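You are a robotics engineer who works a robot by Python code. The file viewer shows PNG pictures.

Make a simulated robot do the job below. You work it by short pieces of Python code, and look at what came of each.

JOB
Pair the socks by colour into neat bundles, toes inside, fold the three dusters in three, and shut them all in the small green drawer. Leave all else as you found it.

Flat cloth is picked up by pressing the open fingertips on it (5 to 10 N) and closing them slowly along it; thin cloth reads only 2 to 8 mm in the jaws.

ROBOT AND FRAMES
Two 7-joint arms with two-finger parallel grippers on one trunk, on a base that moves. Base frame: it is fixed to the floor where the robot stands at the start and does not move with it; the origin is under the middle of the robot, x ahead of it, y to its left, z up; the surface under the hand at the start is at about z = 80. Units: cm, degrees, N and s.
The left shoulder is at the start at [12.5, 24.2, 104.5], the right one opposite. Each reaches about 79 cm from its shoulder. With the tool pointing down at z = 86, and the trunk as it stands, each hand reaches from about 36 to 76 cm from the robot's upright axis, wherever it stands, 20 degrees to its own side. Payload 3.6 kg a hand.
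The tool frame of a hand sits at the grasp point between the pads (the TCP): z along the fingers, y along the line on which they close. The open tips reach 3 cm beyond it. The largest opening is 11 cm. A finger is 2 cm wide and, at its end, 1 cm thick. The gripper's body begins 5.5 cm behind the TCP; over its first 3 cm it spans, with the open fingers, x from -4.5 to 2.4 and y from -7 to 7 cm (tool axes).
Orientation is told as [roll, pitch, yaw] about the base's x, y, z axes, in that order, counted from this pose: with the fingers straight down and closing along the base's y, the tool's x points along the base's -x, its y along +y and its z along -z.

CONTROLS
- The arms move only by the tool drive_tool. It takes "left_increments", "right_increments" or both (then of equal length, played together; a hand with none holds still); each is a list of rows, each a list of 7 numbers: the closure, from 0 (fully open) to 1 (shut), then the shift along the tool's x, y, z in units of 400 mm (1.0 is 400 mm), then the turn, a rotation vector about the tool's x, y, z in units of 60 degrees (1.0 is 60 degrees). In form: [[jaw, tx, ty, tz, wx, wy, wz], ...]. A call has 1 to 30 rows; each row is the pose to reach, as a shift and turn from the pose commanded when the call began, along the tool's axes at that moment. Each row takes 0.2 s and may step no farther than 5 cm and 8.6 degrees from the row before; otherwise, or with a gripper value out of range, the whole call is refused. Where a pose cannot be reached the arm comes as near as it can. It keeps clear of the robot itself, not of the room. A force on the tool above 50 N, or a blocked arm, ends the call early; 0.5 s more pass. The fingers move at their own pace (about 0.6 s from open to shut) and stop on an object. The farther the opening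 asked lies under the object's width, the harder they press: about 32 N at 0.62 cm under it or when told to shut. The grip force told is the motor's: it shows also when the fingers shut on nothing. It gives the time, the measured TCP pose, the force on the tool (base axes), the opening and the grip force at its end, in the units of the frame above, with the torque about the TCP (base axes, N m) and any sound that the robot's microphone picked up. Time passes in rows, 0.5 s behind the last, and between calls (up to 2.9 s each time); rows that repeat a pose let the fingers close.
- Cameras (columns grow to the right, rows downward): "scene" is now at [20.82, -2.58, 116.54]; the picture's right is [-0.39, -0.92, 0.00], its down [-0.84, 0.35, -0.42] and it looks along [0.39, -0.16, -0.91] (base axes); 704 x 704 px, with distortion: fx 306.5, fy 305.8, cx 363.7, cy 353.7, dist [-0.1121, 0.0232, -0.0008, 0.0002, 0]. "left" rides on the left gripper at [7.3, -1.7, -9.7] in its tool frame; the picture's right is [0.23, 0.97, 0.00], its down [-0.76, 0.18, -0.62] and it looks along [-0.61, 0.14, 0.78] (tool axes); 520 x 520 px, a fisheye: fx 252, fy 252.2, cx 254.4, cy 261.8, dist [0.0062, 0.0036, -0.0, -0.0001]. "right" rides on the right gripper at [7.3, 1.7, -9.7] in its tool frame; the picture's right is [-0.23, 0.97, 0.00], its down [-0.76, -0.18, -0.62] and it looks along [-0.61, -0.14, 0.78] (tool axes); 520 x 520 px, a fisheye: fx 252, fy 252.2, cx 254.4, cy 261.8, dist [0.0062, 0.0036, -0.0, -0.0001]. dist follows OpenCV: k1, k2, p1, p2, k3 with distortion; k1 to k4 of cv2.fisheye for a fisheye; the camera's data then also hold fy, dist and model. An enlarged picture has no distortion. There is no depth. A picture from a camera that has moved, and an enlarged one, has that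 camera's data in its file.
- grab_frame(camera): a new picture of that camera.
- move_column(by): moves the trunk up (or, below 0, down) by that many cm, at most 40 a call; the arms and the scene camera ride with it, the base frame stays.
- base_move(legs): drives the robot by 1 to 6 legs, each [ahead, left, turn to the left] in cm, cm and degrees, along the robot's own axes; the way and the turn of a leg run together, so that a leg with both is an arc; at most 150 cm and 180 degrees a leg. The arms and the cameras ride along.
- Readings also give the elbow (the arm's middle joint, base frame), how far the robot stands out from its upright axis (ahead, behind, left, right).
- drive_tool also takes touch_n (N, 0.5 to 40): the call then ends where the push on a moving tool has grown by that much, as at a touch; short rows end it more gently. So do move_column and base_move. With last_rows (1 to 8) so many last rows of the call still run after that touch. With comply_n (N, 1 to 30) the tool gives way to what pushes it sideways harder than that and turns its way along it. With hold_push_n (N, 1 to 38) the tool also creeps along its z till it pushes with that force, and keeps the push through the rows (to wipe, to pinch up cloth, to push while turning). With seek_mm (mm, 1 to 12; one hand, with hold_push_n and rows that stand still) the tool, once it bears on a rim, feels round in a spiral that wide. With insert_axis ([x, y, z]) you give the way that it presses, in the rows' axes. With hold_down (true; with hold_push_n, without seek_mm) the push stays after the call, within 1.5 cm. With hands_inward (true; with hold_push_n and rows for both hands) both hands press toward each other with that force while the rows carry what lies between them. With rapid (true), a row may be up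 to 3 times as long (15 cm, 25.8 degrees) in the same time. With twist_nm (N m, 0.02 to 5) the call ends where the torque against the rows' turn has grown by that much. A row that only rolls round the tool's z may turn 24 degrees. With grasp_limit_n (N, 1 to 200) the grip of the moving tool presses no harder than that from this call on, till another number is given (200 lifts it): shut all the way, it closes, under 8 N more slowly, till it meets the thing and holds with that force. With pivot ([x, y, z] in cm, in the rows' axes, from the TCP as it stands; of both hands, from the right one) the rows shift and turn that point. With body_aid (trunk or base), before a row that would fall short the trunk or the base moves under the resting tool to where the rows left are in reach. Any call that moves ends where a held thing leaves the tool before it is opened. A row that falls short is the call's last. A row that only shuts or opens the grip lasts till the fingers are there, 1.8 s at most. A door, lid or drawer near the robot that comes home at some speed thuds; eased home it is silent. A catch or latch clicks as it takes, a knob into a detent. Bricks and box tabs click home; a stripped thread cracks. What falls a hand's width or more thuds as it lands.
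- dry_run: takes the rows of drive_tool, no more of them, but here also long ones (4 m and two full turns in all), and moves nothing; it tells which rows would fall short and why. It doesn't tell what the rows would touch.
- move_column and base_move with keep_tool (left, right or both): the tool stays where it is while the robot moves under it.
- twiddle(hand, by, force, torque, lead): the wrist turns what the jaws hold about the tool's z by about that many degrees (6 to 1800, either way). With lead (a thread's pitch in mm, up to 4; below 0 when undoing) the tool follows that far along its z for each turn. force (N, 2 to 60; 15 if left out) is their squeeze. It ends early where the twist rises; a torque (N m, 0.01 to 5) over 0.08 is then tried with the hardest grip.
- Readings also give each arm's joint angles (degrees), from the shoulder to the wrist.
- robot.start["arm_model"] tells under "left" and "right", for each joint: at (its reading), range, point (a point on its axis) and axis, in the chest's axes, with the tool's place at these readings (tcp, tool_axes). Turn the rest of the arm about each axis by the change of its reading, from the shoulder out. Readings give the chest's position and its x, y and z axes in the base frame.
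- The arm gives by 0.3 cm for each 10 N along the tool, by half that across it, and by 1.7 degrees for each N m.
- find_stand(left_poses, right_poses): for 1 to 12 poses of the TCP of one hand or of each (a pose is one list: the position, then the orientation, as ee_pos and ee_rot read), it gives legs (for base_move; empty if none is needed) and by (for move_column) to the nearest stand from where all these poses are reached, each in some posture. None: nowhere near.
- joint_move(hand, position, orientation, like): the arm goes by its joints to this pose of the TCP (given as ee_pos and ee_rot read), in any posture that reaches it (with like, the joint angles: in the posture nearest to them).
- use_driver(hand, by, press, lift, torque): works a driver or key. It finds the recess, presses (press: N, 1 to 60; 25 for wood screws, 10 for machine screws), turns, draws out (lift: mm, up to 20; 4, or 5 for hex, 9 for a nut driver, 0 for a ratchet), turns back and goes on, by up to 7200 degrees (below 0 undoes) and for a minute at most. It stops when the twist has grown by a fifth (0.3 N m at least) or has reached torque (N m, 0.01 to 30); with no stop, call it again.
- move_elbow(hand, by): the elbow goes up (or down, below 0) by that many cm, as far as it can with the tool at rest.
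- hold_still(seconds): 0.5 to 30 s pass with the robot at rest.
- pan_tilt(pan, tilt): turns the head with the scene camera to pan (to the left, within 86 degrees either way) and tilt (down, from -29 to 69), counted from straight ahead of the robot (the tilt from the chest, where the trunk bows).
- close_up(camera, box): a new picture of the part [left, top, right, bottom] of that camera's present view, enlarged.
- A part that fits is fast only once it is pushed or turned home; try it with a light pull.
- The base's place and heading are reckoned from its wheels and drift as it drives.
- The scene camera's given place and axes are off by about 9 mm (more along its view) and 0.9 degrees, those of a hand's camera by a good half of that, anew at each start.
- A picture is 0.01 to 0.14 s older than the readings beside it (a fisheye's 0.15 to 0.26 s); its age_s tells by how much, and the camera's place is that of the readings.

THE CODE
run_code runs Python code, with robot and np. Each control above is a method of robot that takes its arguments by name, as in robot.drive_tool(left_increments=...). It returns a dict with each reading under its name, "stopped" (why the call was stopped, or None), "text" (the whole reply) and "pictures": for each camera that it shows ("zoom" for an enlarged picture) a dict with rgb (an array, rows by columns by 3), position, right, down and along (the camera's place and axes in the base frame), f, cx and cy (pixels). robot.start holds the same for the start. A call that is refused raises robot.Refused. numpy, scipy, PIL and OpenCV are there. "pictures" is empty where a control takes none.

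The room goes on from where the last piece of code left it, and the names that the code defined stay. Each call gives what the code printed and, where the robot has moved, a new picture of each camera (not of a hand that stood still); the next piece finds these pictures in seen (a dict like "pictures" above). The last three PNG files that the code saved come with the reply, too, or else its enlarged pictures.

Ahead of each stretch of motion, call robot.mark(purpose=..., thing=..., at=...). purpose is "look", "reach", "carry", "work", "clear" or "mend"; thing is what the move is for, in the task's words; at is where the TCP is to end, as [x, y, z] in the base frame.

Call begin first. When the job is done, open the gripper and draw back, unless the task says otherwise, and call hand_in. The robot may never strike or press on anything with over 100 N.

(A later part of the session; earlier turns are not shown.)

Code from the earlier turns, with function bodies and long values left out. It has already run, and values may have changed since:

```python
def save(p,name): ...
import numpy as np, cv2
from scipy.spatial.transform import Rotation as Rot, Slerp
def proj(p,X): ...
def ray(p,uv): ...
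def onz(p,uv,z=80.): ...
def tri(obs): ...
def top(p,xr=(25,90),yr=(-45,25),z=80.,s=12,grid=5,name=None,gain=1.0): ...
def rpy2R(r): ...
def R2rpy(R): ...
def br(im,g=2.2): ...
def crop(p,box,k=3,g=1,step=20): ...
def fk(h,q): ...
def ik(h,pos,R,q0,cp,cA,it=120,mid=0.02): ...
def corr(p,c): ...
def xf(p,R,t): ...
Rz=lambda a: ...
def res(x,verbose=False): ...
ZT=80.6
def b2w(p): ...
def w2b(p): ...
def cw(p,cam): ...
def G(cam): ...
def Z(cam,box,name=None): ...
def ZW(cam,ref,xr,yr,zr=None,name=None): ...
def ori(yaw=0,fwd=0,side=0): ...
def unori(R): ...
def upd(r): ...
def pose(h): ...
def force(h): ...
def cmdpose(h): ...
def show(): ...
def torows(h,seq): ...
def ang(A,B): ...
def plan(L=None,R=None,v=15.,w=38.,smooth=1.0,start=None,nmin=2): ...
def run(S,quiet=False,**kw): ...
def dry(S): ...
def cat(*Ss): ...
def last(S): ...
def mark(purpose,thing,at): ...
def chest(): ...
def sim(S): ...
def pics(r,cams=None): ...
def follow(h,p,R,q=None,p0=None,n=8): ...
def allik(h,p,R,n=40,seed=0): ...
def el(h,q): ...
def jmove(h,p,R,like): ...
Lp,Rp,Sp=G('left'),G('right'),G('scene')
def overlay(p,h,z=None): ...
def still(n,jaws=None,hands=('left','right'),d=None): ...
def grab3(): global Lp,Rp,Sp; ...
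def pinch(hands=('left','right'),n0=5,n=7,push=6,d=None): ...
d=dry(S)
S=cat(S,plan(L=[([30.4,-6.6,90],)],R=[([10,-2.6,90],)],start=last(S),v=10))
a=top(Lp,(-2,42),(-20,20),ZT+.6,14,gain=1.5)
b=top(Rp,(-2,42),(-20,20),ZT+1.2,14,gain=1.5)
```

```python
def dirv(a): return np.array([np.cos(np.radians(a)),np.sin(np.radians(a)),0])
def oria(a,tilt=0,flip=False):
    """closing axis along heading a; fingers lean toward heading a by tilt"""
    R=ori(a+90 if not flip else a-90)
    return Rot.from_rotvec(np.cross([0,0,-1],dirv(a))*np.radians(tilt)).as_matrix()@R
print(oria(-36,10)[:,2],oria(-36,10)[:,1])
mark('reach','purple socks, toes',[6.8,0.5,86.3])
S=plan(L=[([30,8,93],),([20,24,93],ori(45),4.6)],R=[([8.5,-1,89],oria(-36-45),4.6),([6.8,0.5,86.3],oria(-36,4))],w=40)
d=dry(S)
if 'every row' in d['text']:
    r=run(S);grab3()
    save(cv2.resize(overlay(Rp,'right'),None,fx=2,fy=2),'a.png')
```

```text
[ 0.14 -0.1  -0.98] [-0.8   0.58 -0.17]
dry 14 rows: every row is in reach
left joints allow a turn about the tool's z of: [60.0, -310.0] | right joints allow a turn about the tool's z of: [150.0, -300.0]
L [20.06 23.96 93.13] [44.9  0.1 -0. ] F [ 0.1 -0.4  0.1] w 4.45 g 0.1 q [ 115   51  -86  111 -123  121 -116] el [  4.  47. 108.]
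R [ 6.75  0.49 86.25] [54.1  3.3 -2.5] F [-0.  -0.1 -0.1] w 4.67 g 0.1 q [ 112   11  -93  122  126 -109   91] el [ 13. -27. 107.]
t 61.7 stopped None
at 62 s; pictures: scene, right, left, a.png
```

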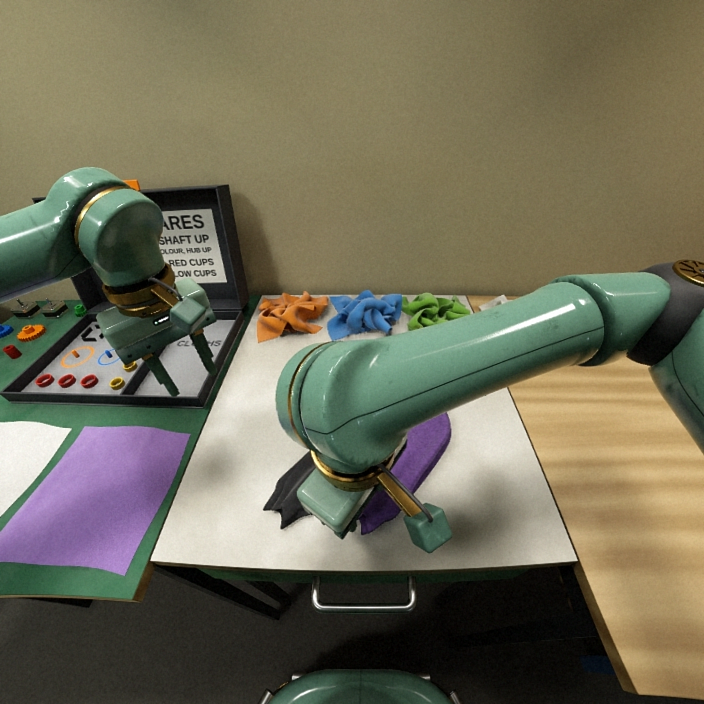

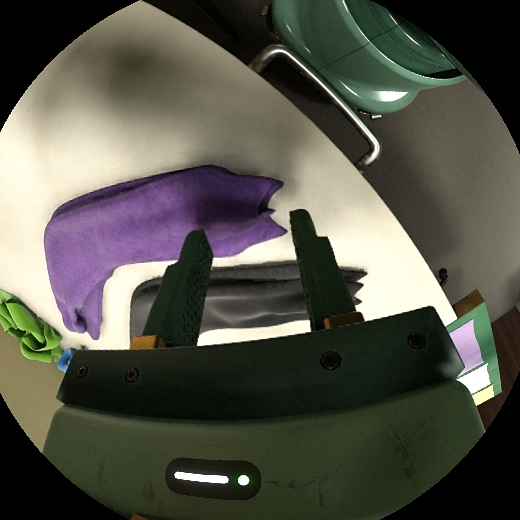

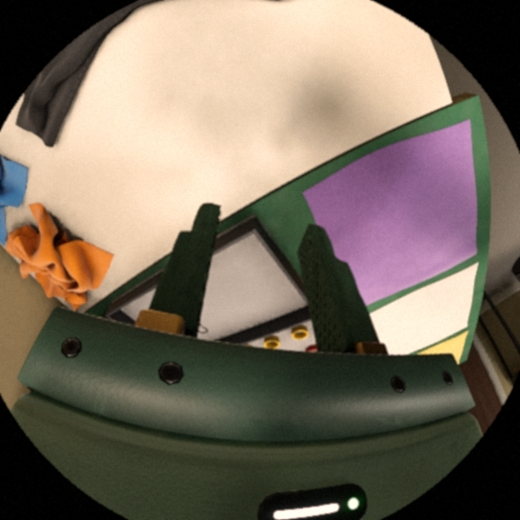

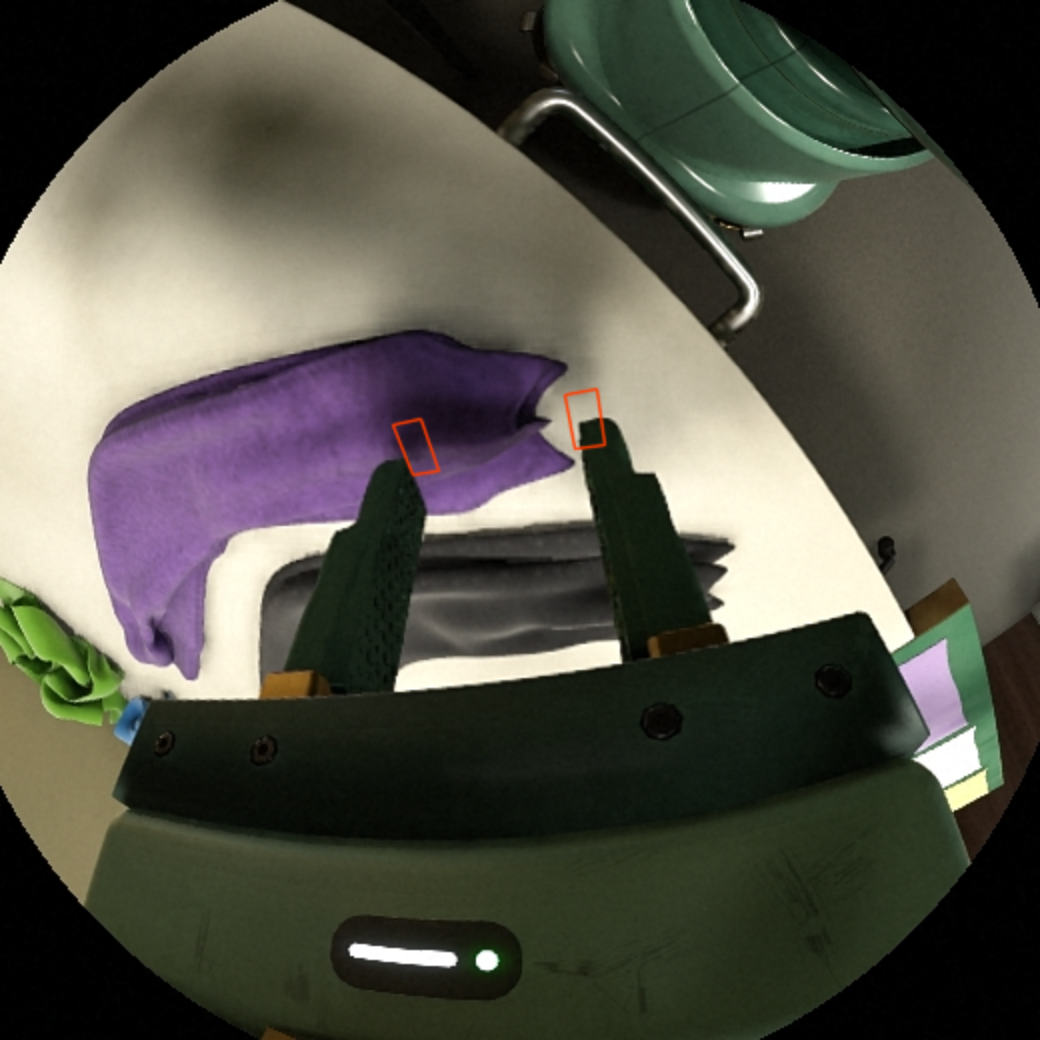

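```python
p=np.array([6.75,0.49,84.2])+0.8*dirv(-36)
mark('reach','purple socks, toes',p)
r=run(plan(R=[(p,)],v=6),quiet=True)
r=pinch(('right',),n0=6,n=9,d=1.7*dirv(-36))
z=Z('right',[150,110,330,290],'a.png')
```

```text
right joints allow a turn about the tool's z of: [150.0, -290.0]
right joints allow a turn about the tool's z of: [150.0, -290.0]
L [20.06 23.96 93.11] [44.9  0.1  0.1] F [ 0.1  0.1 -0.1] w 4.45 g 0.1 q [ 115   51  -86  111 -123  121 -116] el [  4.  47. 108.]
R [ 8.8  -0.95 83.69] [53.9  3.1 -2.2] F [-0.9  0.5  4.6] w 0.47 g 6.7 q [ 108   14  -94  120  121 -108   86] el [ 13. -29. 105.]
t 66.5 stopped None
at 67 s; pictures: scene, right, a.png
```

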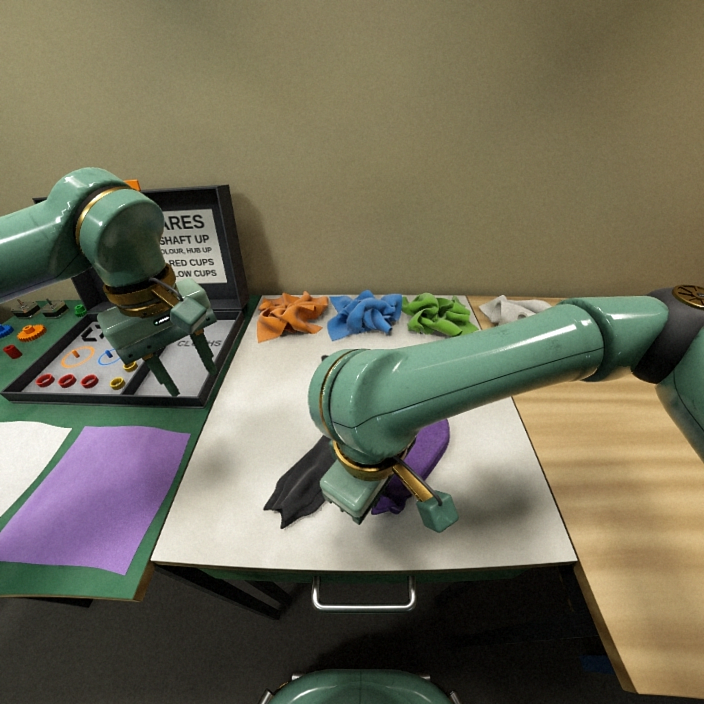

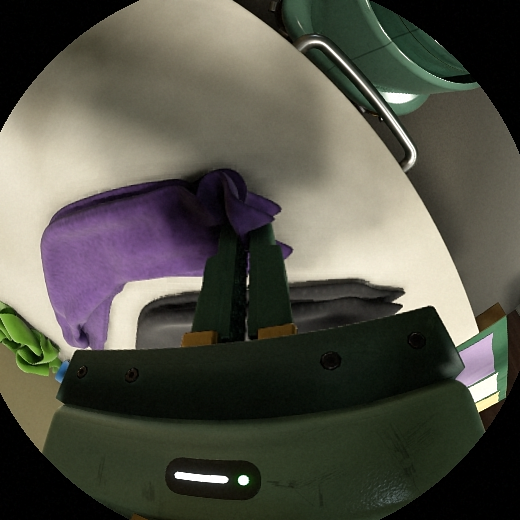

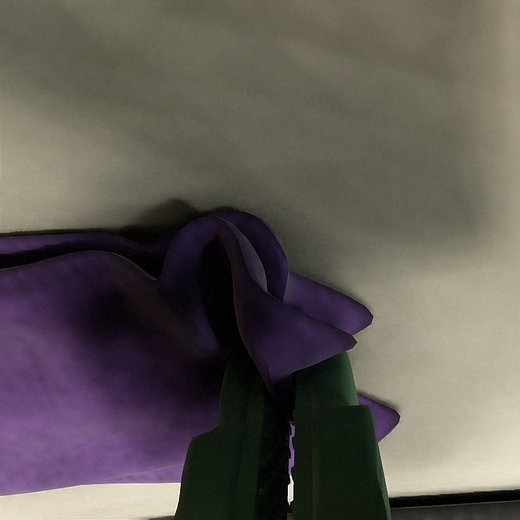

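```python
def tcp(tip,R): return (np.array(tip,float)-3*R[:,2],R)
ZR,ZL=80.55,80.0
F=np.array([14.5,-5.1,ZR]);up=np.array([0,0,1.])
mark('work','purple socks, fold toes',[19.4,-7.7,86])
S=plan(R=[tcp(F-5*dirv(-36)+4.4*up,oria(-36,5)),tcp(F+6.8*up,oria(-33,-5))],v=8)
S=cat(still(1,None,('right',)),S)
r=run(S)
z=Z('right',[120,80,360,320],'a.png')
```

```text
right joints allow a turn about the tool's z of: [160.0, -270.0]
L [20.08 23.95 93.1 ] [45.   0.1  0.1] F [-0.1 -0.3 -0.1] w 4.45 g 0.1 q [ 115   51  -86  111 -123  121 -116] el [  4.  47. 108.]
R [14.67 -5.21 90.26] [57.1 -3.9  2.5] F [-0.1 -0.2 -0.1] w 0.45 g 5.6 q [ 112   26  -86  112  136 -112   66] el [ 11. -34. 107.]
t 69.2 stopped None
at 69 s; pictures: scene, right, a.png
```

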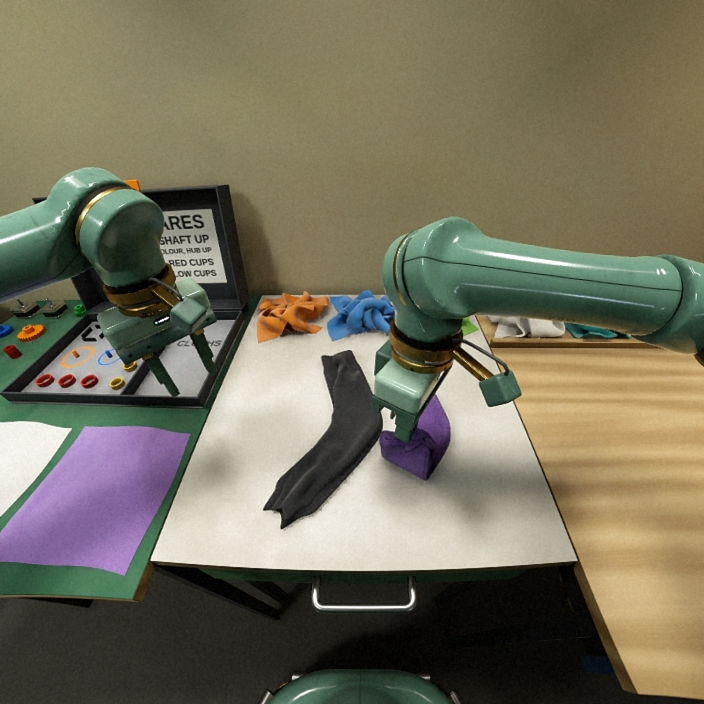

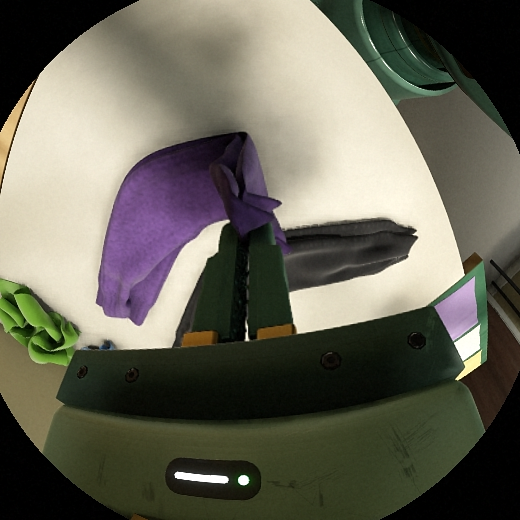

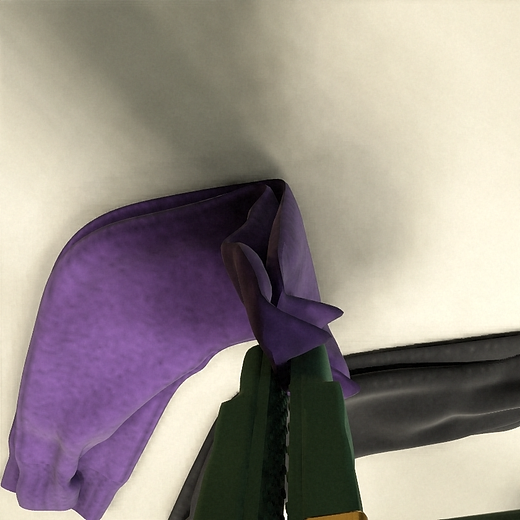

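```python
S=plan(R=[tcp(F+4.0*dirv(-30)+5.2*up,oria(-30,-20)),tcp(F+5.4*dirv(-28)+2.3*up,oria(-28,-30))],v=7)
r=run(S)
z=Z('right',[120,80,360,320],'a.png')
```

```text
right joints allow a turn about the tool's z of: [160.0, -240.0]
L [20.1  23.96 93.09] [45.   0.1  0.1] F [ 0.1 -0.2 -0.1] w 4.45 g 0.1 q [ 115   51  -86  111 -123  121 -116] el [  3.  47. 108.]
R [20.58 -8.38 85.41] [ 58.4 -26.5  15.3] F [-0.2 -0.1  0.3] w 0.45 g 6.0 q [  98   27  -81   84  152 -119   37] el [ 11. -35. 100.]
t 71.4 stopped None
at 71 s; pictures: scene, right, a.png
```

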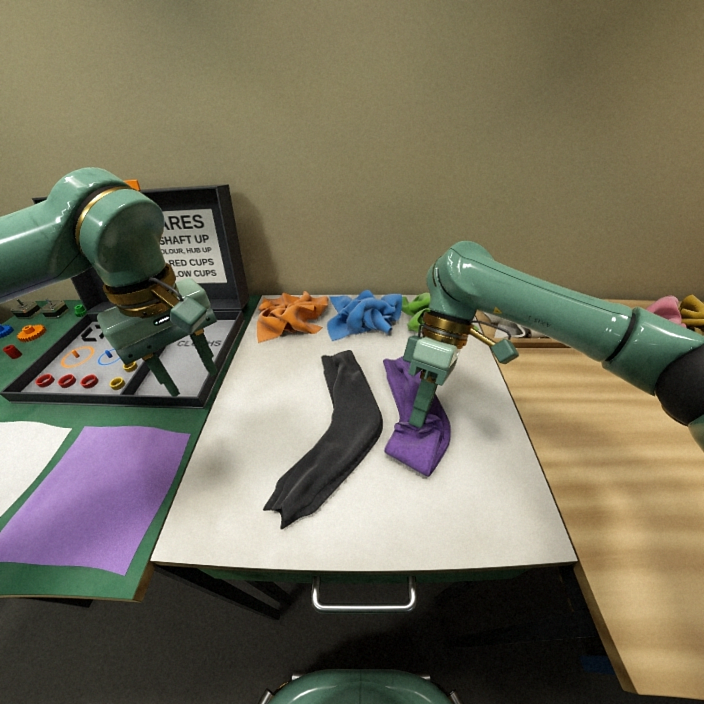

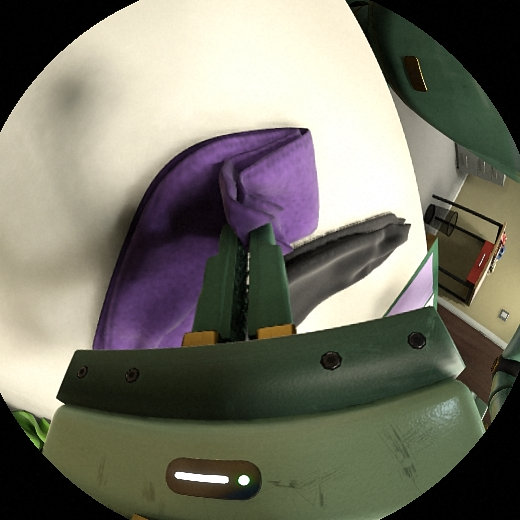

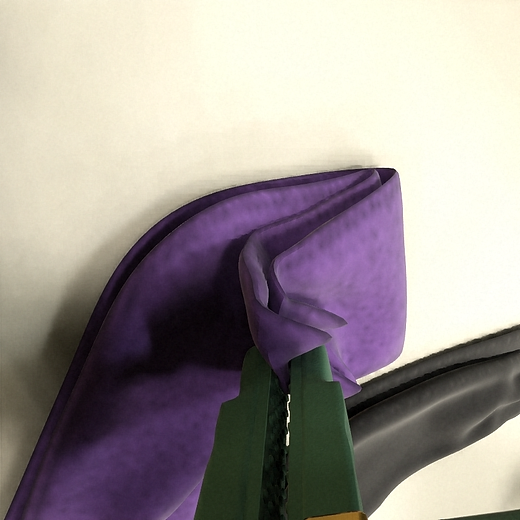

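```python
R_=oria(-28,-30);t0=F+5.7*dirv(-32)+1.7*up
mark('clear','purple socks',[26,-13,92])
S=plan(R=[tcp(t0,R_),tcp(t0+0.4*dirv(-28)+0.3*up,R_)+(1.8,),tcp(t0+4.5*dirv(-28)+0.5*up,R_)+(1.8,),tcp(t0+5*dirv(-28)+7*up,oria(-28,-10))+(4.6,)],v=[4,1.2,5,10])
r=run(S);grab3()
a=top(Rp,(-2,42),(-20,20),ZT+1,14,gain=1.3);b=top(Sp,(-2,42),(-20,20),ZT+.7,14,gain=1.3);save(np.hstack([a,b]),'a.png')
z=Z('scene',[350,340,490,480],'b.png')
```

```text
right joints allow a turn about the tool's z of: [160.0, -240.0]
L [20.09 23.95 93.09] [45.   0.1  0.1] F [ 0.1 -0.1  0. ] w 4.45 g 0.1 q [ 115   51  -86  111 -123  121 -116] el [  3.  47. 108.]
R [ 24.18 -10.72  92.22] [61.6 -8.8  4.7] F [-0.  -0.2  0.1] w 4.67 g 0.1 q [ 111   28  -83   89  145 -122   43] el [ 11. -36. 106.]
t 74.6 stopped None
at 75 s; pictures: scene, right, a.png, b.png
```

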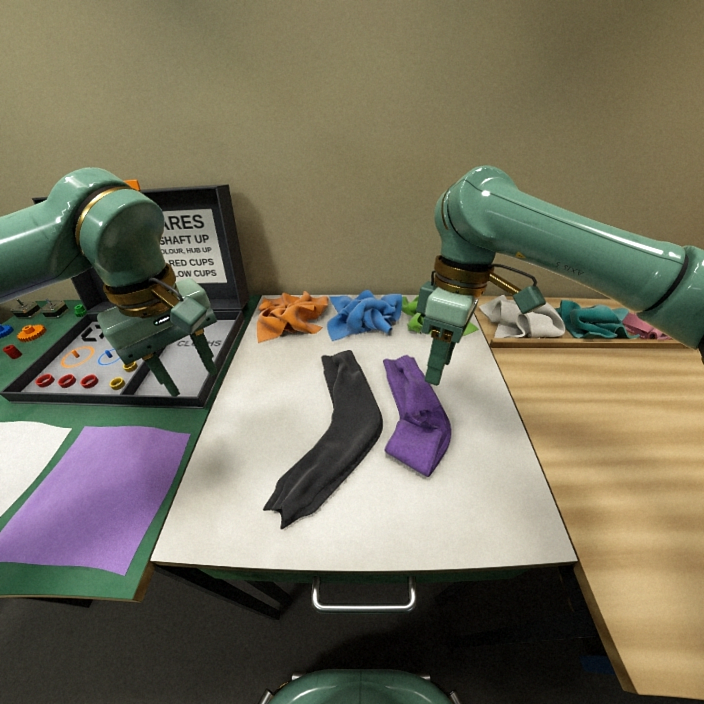

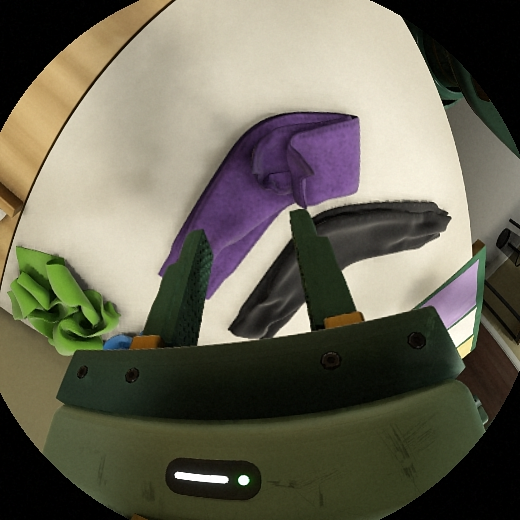

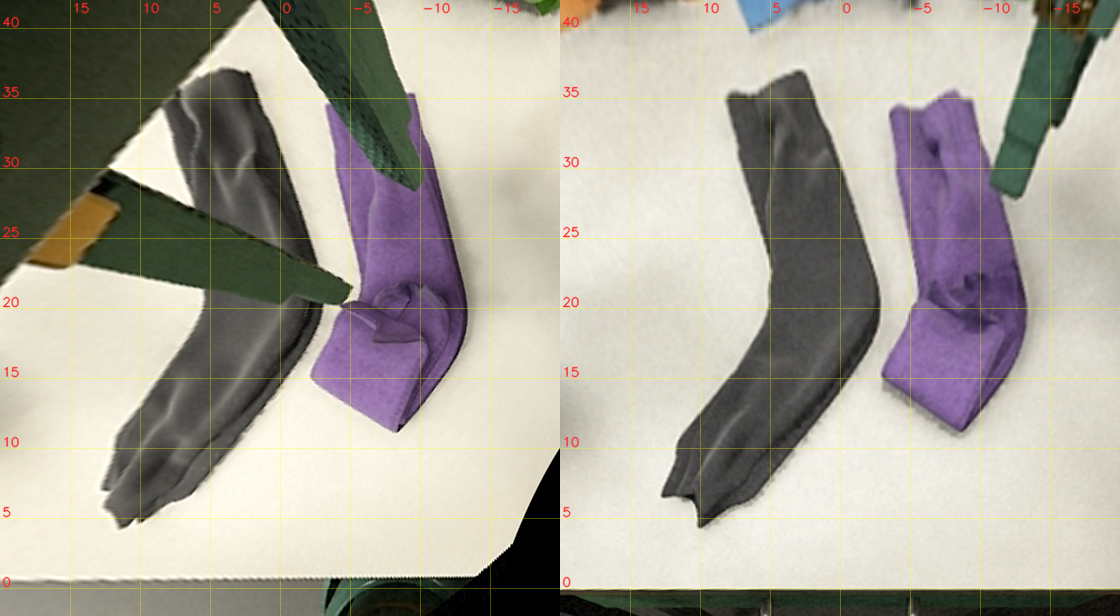

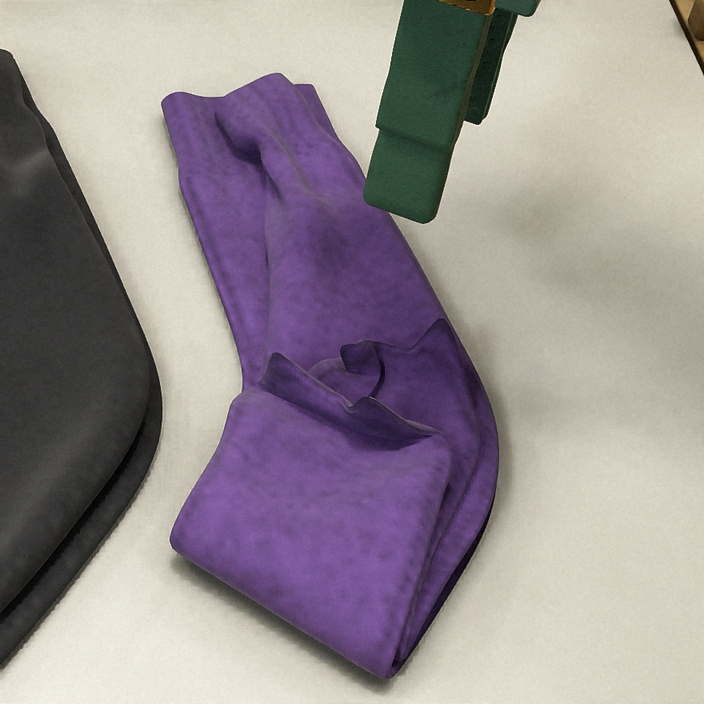

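```python
mark('reach','black socks, toes',[7.7,10.2,85.7])
S=plan(L=[([8.5,11,89],oria(-38,4),4.6),([7.7,10.2,85.7],)],R=[([27,-22,92],ori(80)),([28,-24,92],ori(90))],v=[16,9])
d=dry(S)
if 'every row' in d['text']:
    r=run(S);grab3()
    save(cv2.resize(br(overlay(Lp,'left',ZL+.4),1.5),None,fx=2,fy=2),'a.png')
```

```text
dry 10 rows: every row is in reach
left joints allow a turn about the tool's z of: [120.0, -260.0] | right joints allow a turn about the tool's z of: [200.0, -200.0]
L [ 7.65 10.21 85.59] [51.9  3.3 -2.2] F [-0.3 -0.3  0.2] w 4.45 g 0.0 q [ 100   34  -82  136 -135  117  -66] el [  9.  40. 101.]
R [ 28.02 -24.06  92.06] [89.6 -0.1  0. ] F [-0.  -0.1  0. ] w 4.67 g 0.0 q [ 103   42  -72   90  136 -134    7] el [  7. -42. 104.]
t 77.0 stopped None
at 77 s; pictures: scene, right, left, a.png
```

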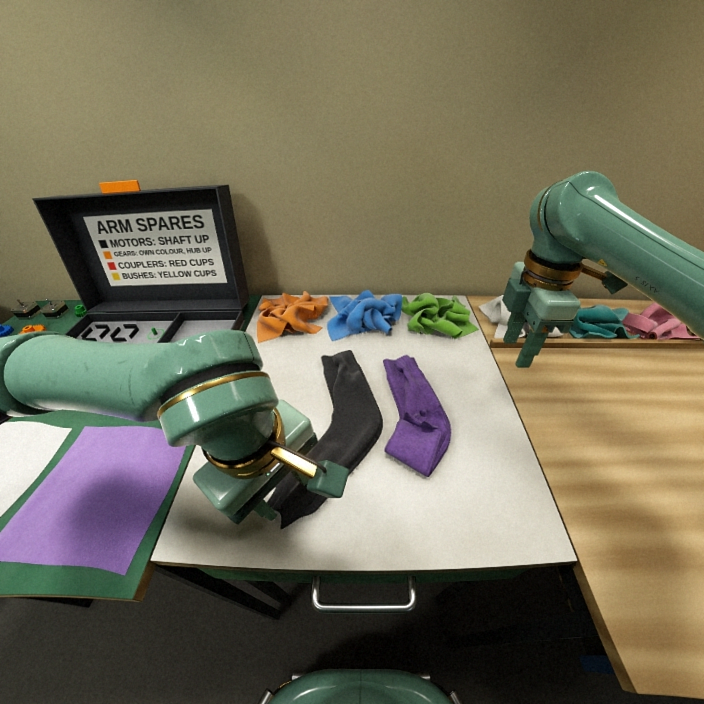

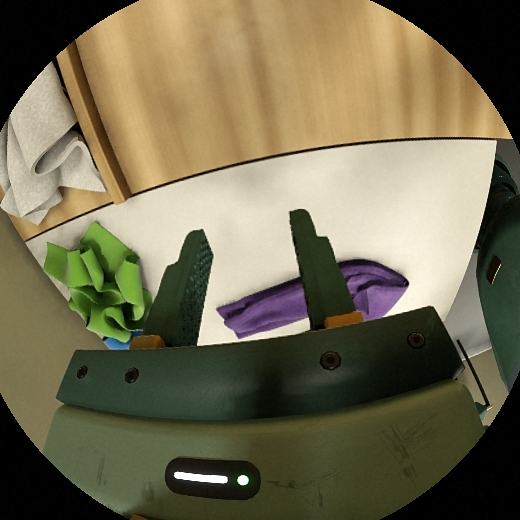

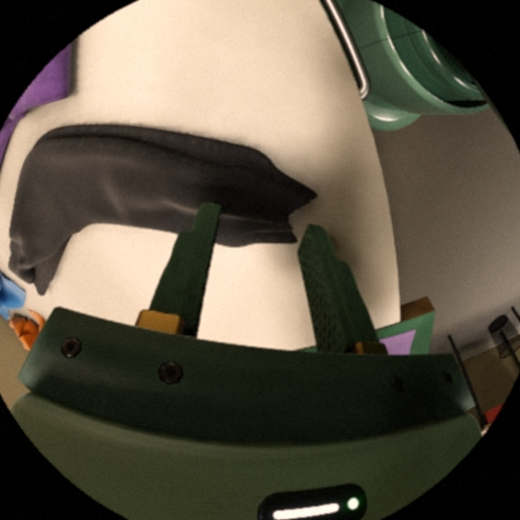

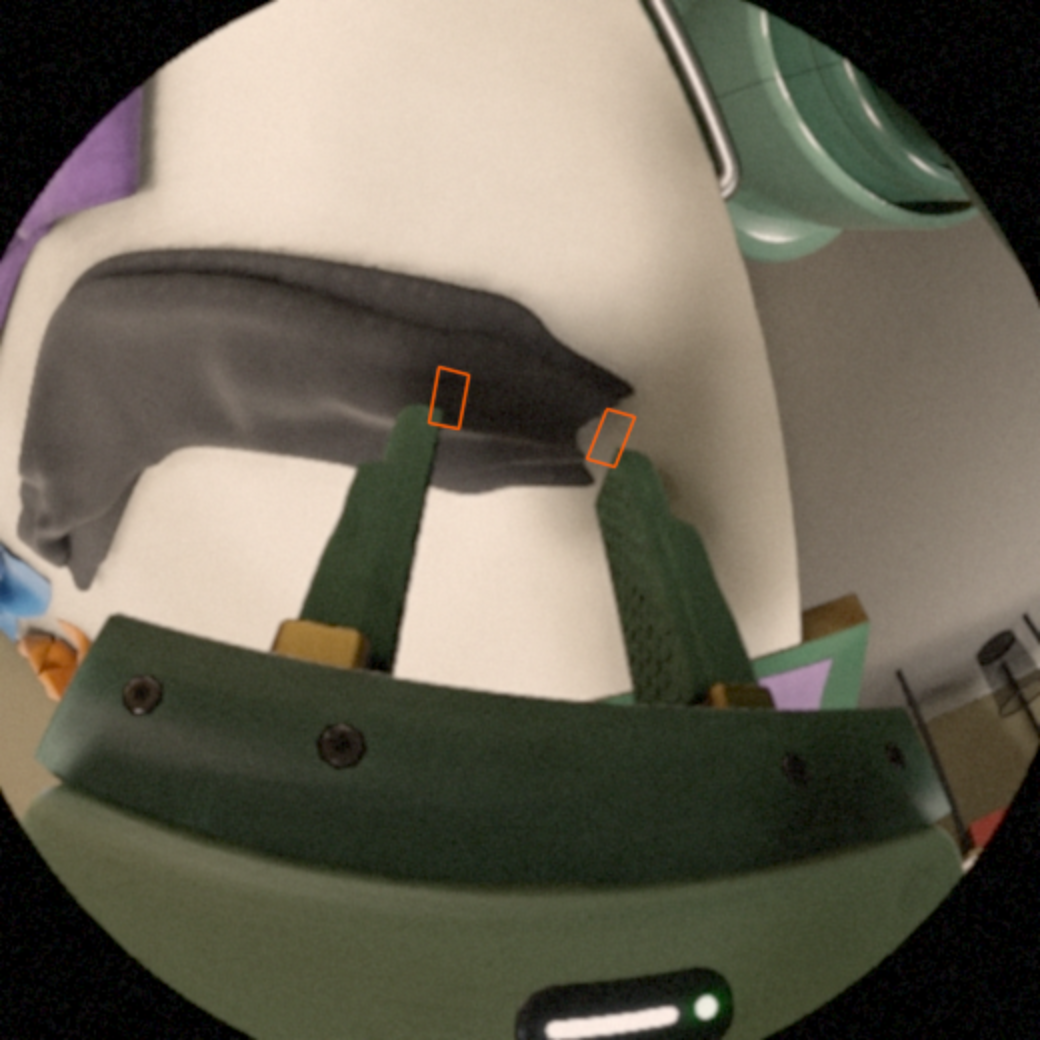

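```python
mark('reach','black socks, toes',[7.65,10.15,83.2])
r=run(plan(L=[([7.65,10.15,83.6],)],v=6),quiet=True)
r=pinch(('left',),n0=5,n=8,d=1.7*dirv(-38))
F=np.array([14.3,4.9,ZL])
mark('work','black socks, fold toes',[20.4,1.4,84.6])
r=run(plan(L=[tcp(F-5*dirv(-38)+4.2*up,oria(-38,5)),tcp(F+6.5*up,oria(-35,-5))],v=8))
z=Z('left',[140,80,380,320]);save(br(z['rgb'],1.8),'a.png')
```

```text
left joints allow a turn about the tool's z of: [120.0, -260.0]
left joints allow a turn about the tool's z of: [120.0, -260.0]
L [ 9.    9.17 83.2 ] [52.   3.1 -2.4] F [-1.2  0.7  6.7] w 0.5 g 4.1 q [  97   32  -85  132 -138  114  -67] el [ 10.  39. 100.]
R [ 28.   -24.03  92.05] [90. -0. -0.] F [-0.2  0.1  0. ] w 4.67 g 0.1 q [ 103   42  -72   90  136 -134    6] el [  7. -42. 104.]
t 81.4 stopped None
left joints allow a turn about the tool's z of: [100.0, -270.0]
L [14.49  4.73 89.51] [54.6 -3.6  2.9] F [-0.1 -0.3 -0.1] w 0.33 g 32.1 q [ 109   19  -84  108 -125  122  -78] el [ 12.  32. 105.]
R [ 28.02 -24.04  92.03] [90.1 -0.1 -0. ] F [ 0.1 -0.   0.1] w 4.67 g 0.0 q [ 103   42  -72   90  136 -134    6] el [  7. -42. 104.]
t 83.4 stopped None
at 83 s; pictures: scene, left, a.png
```

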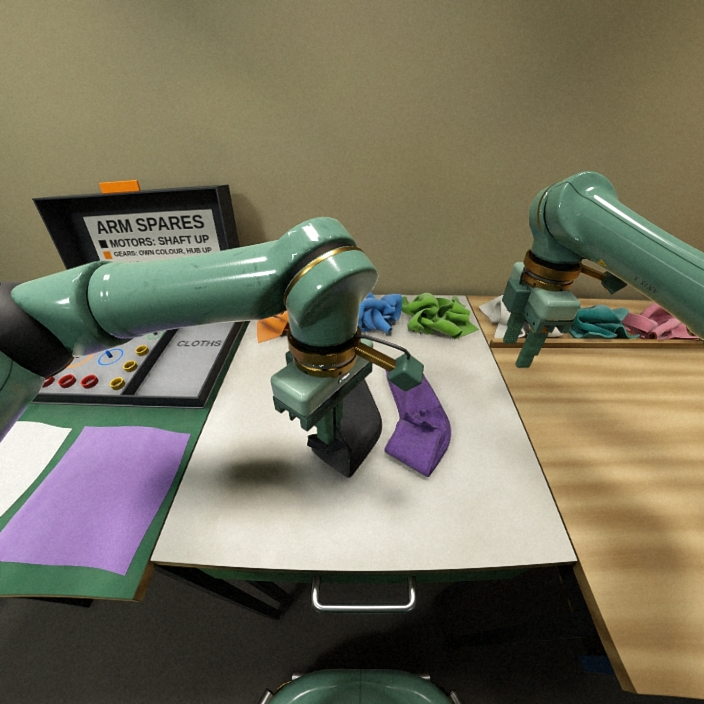

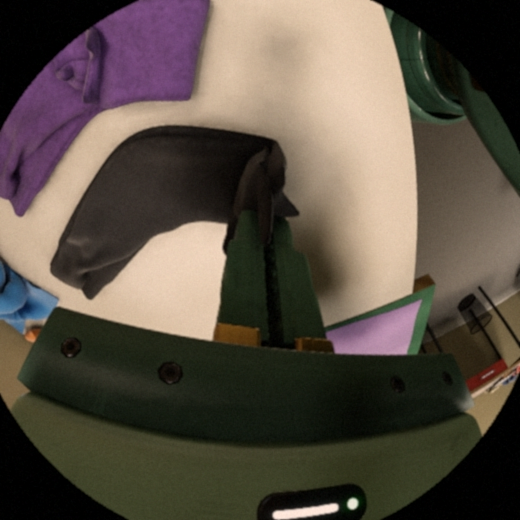

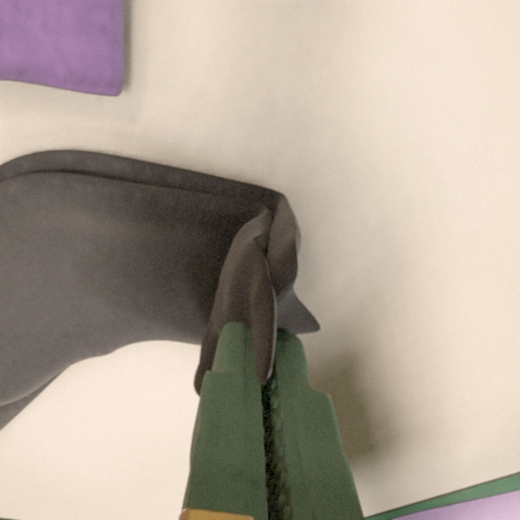

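```python
z=Z('scene',[285,385,395,495]);save(br(z['rgb'],2.2),'a.png')
z=Z('left',[220,120,330,250]);save(br(z['rgb'],2.2),'b.png')
```

```text
at 83 s; pictures: a.png, b.png
```

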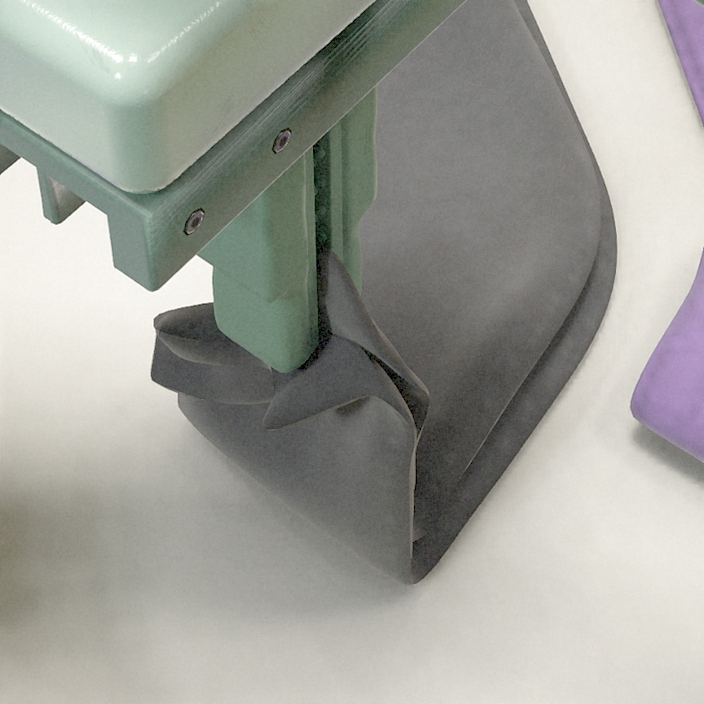

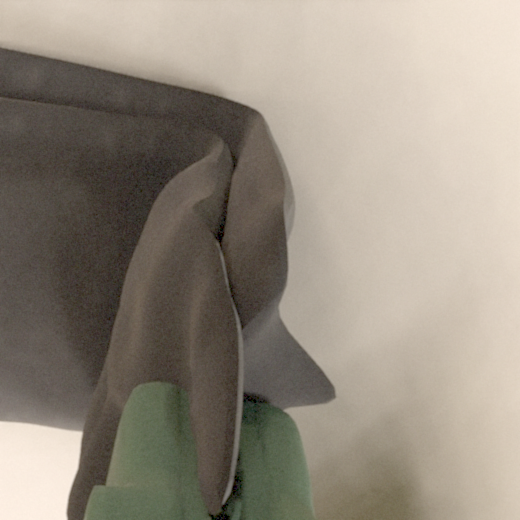

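```python
R_=oria(-32,-30);t0=F+5.9*dirv(-34)+1.6*up
S=plan(L=[tcp(F+4.0*dirv(-34)+5.0*up,oria(-33,-20)),tcp(t0,R_)],v=7)
r=run(S,quiet=True)
mark('clear','black socks',[25,3,92])
S=plan(L=[tcp(t0+0.4*dirv(-32)+0.2*up,R_)+(1.8,),tcp(t0+4.5*dirv(-32)+0.3*up,R_)+(1.8,),tcp(t0+5*dirv(-32)+6*up,oria(-25,-15))+(3.8,),([24,14,92],ori(90))],v=[1.2,5,10,15])
r=run(S);grab3()
a=top(Lp,(-2,42),(-20,20),ZT+.4,14,gain=1.8);b=top(Sp,(-2,42),(-20,20),ZT+.7,14,gain=1.8);save(np.hstack([a,b]),'a.png')
z=Z('scene',[290,340,460,490]);save(br(z['rgb'],1.8),'b.png')
```

```text
left joints allow a turn about the tool's z of: [60.0, -300.0]
left joints allow a turn about the tool's z of: [110.0, -260.0]
L [24.   14.07 91.93] [90.4  0.2 -0.1] F [-0.  -0.1  0.2] w 3.75 g 0.1 q [ 111   32  -84   98 -127  121  -65] el [ 10.  39. 107.]
R [ 28.03 -24.04  92.01] [90.1 -0.1 -0. ] F [ 0.  -0.3 -0.2] w 4.67 g 0.0 q [ 103   42  -72   90  136 -134    6] el [  7. -42. 104.]
t 89.5 stopped None
at 89 s; pictures: scene, left, a.png, b.png
```

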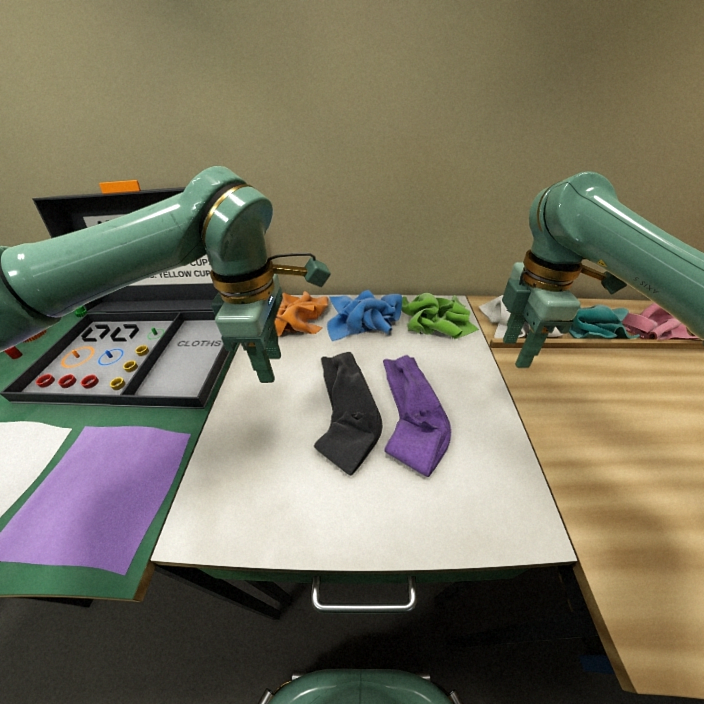

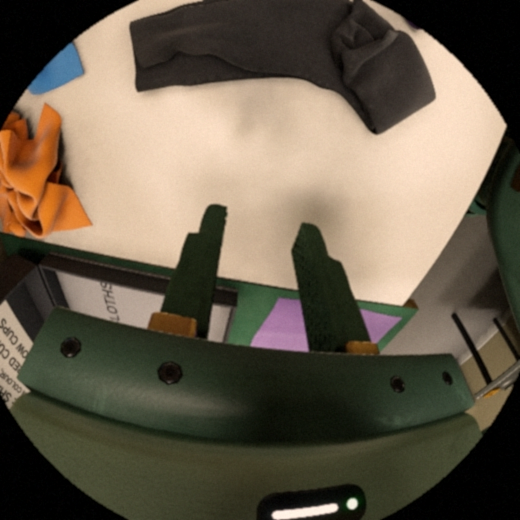

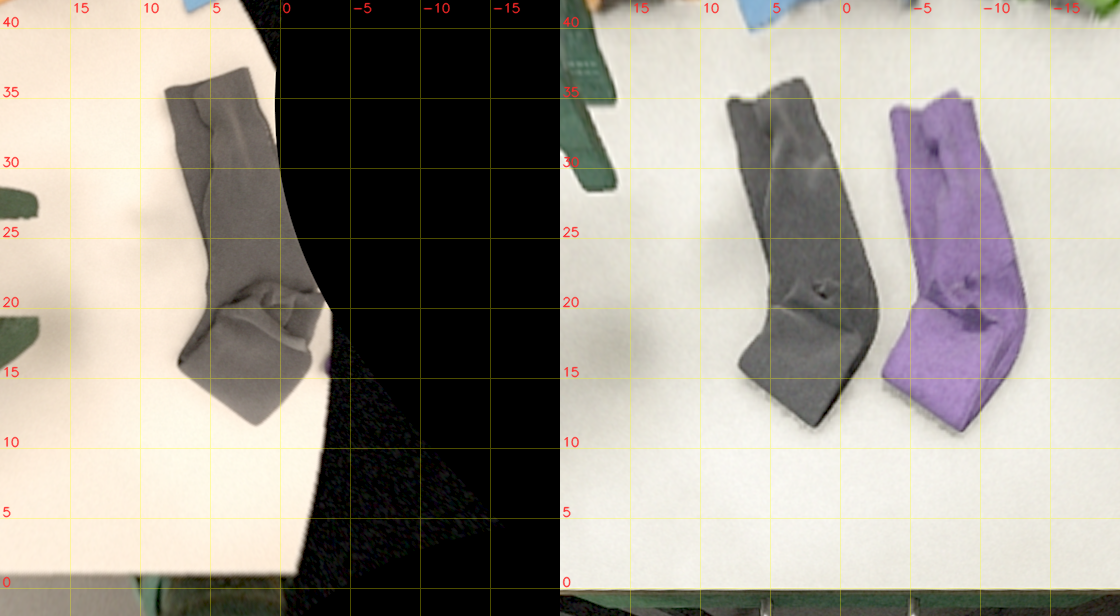

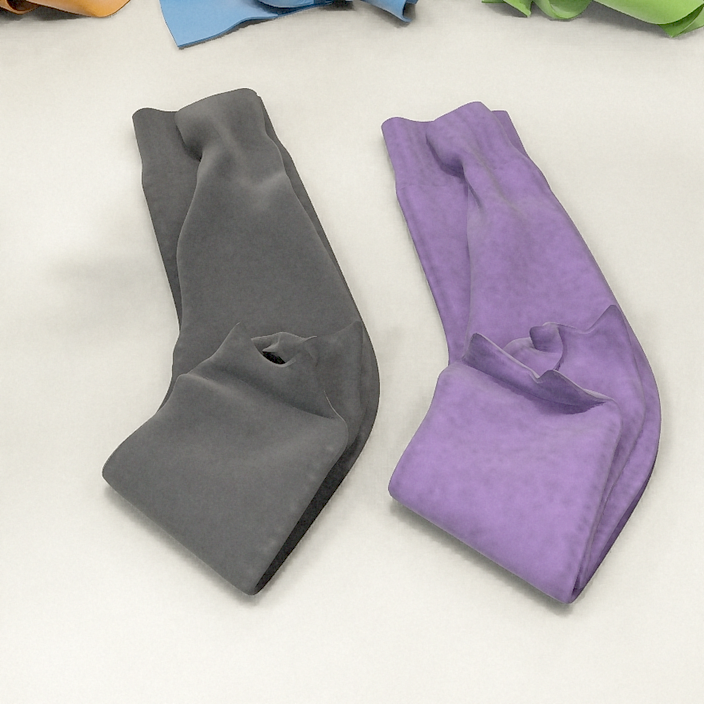

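```python
S=plan(R=[([33,-7,88],oria(12,-3)),([33.5,-6.7,83.6],)]);sim(S);dry(S)
S=plan(L=[([34,4.5,88],oria(15,-3)),([34.5,4.3,83.0],)]);sim(S);dry(S)
a=br(Z('right',[400,110,520,420])['rgb'],2);b=br(Z('left',[400,80,520,400])['rgb'],2)
save(np.hstack([cv2.resize(a,(int(a.shape[1]*600/a.shape[0]),600)),cv2.resize(b,(int(b.shape[1]*600/b.shape[0]),600))]),'a.png')
z=Z('scene',[250,255,490,375],'b.png')
z=Z('scene',[30,170,250,330],'c.png')
```

```text
right max err 0.02 q [  95.    8.  -69.   58.  116. -127.  -11.] elbow [ 13. -25.  99.]
dry 10 rows: every row is in reach
left max err 0.02 q [ 103.    2.  -86.   47. -130.  112.  -66.] elbow [ 13.  23. 102.]
dry 9 rows: every row is in reach
at 89 s; pictures: scene, a.png, b.png, c.png
```

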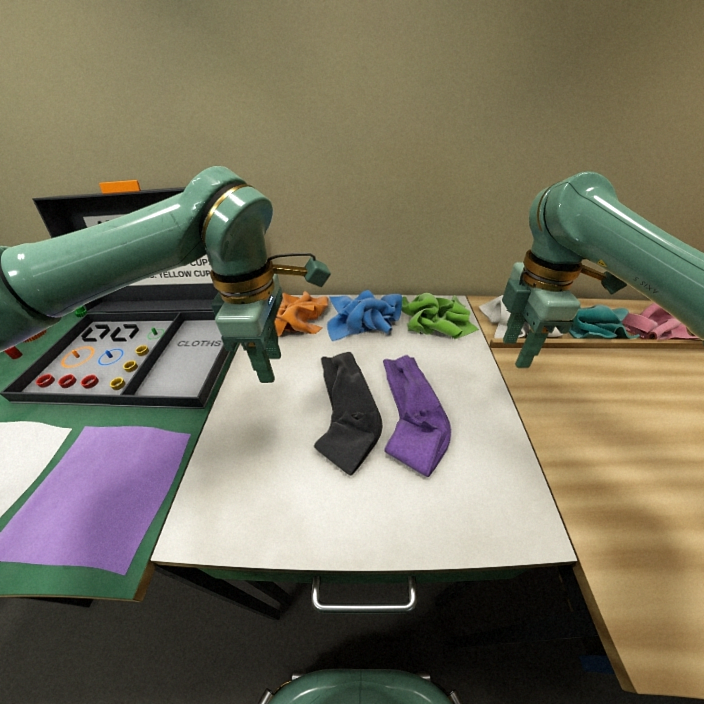

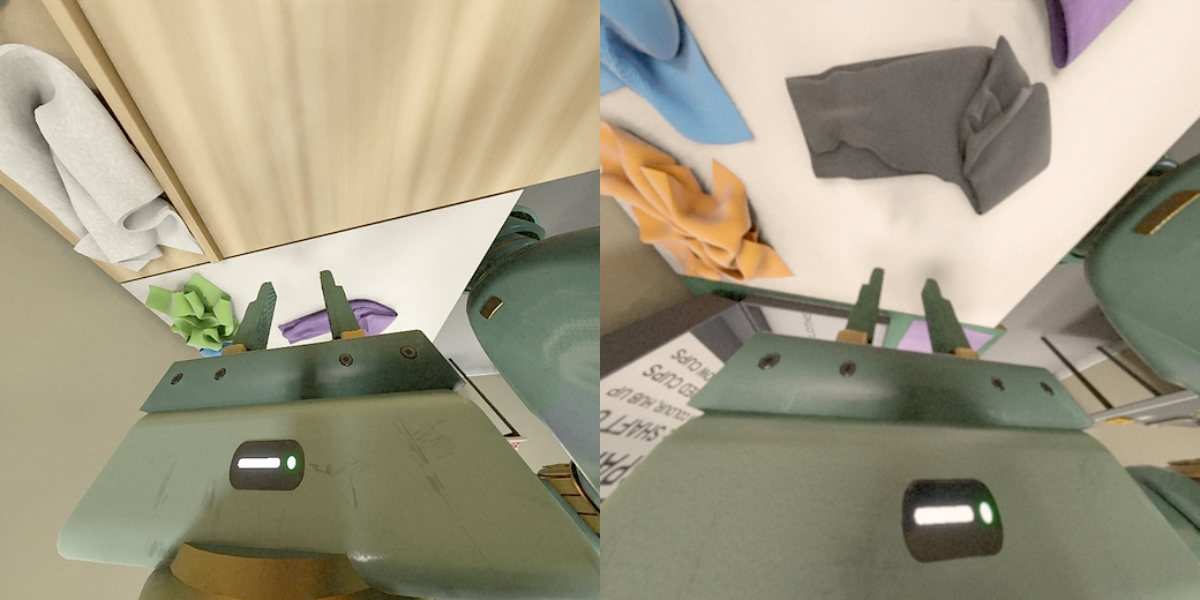

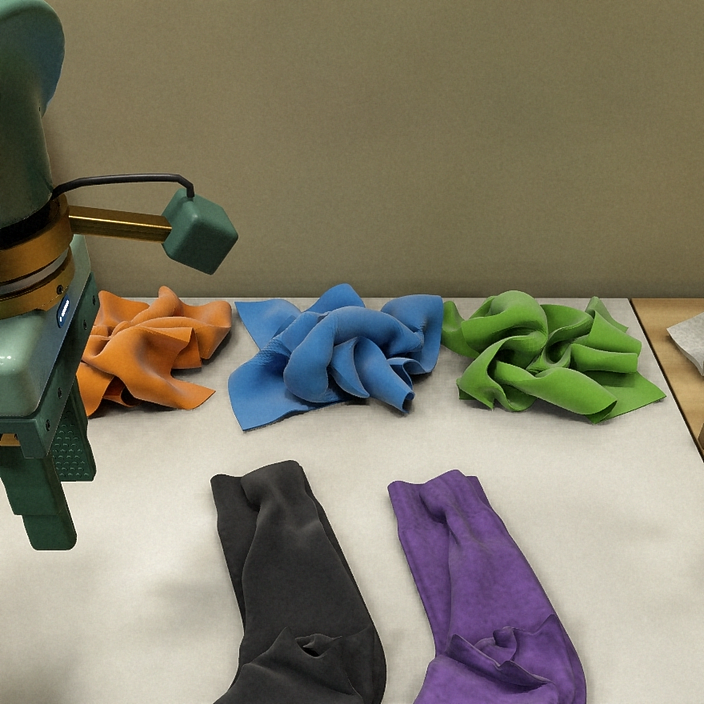

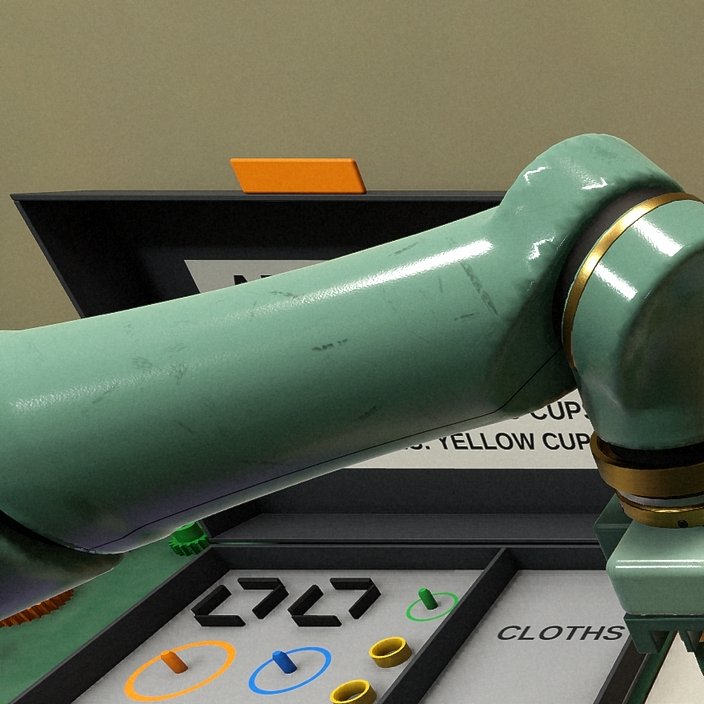

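```python
mark('reach','black socks, cuffs',[34.8,4.2,85.7])
S=plan(L=[([33.5,5,89],oria(14,-3),3.8),([34.8,4.2,85.7],)],v=[15,9])
r=run(S);grab3()
save(cv2.resize(br(overlay(Lp,'left',ZL+.4),1.7),None,fx=2,fy=2),'a.png')
```

```text
left joints allow a turn about the tool's z of: [100.0, -250.0]
L [34.7   4.1  85.64] [103.7  -3.1  -0.5] F [ 0.1 -0.2 -0.3] w 3.75 g 0.1 q [ 106    1  -88   46 -127  114  -69] el [ 13.  23. 104.]
R [ 28.03 -24.04  92.02] [90.1 -0.1 -0. ] F [-0.  -0.2 -0.2] w 4.67 g 0.1 q [ 103   42  -72   90  136 -134    6] el [  7. -42. 104.]
t 91.6 stopped None
at 92 s; pictures: scene, left, a.png
```

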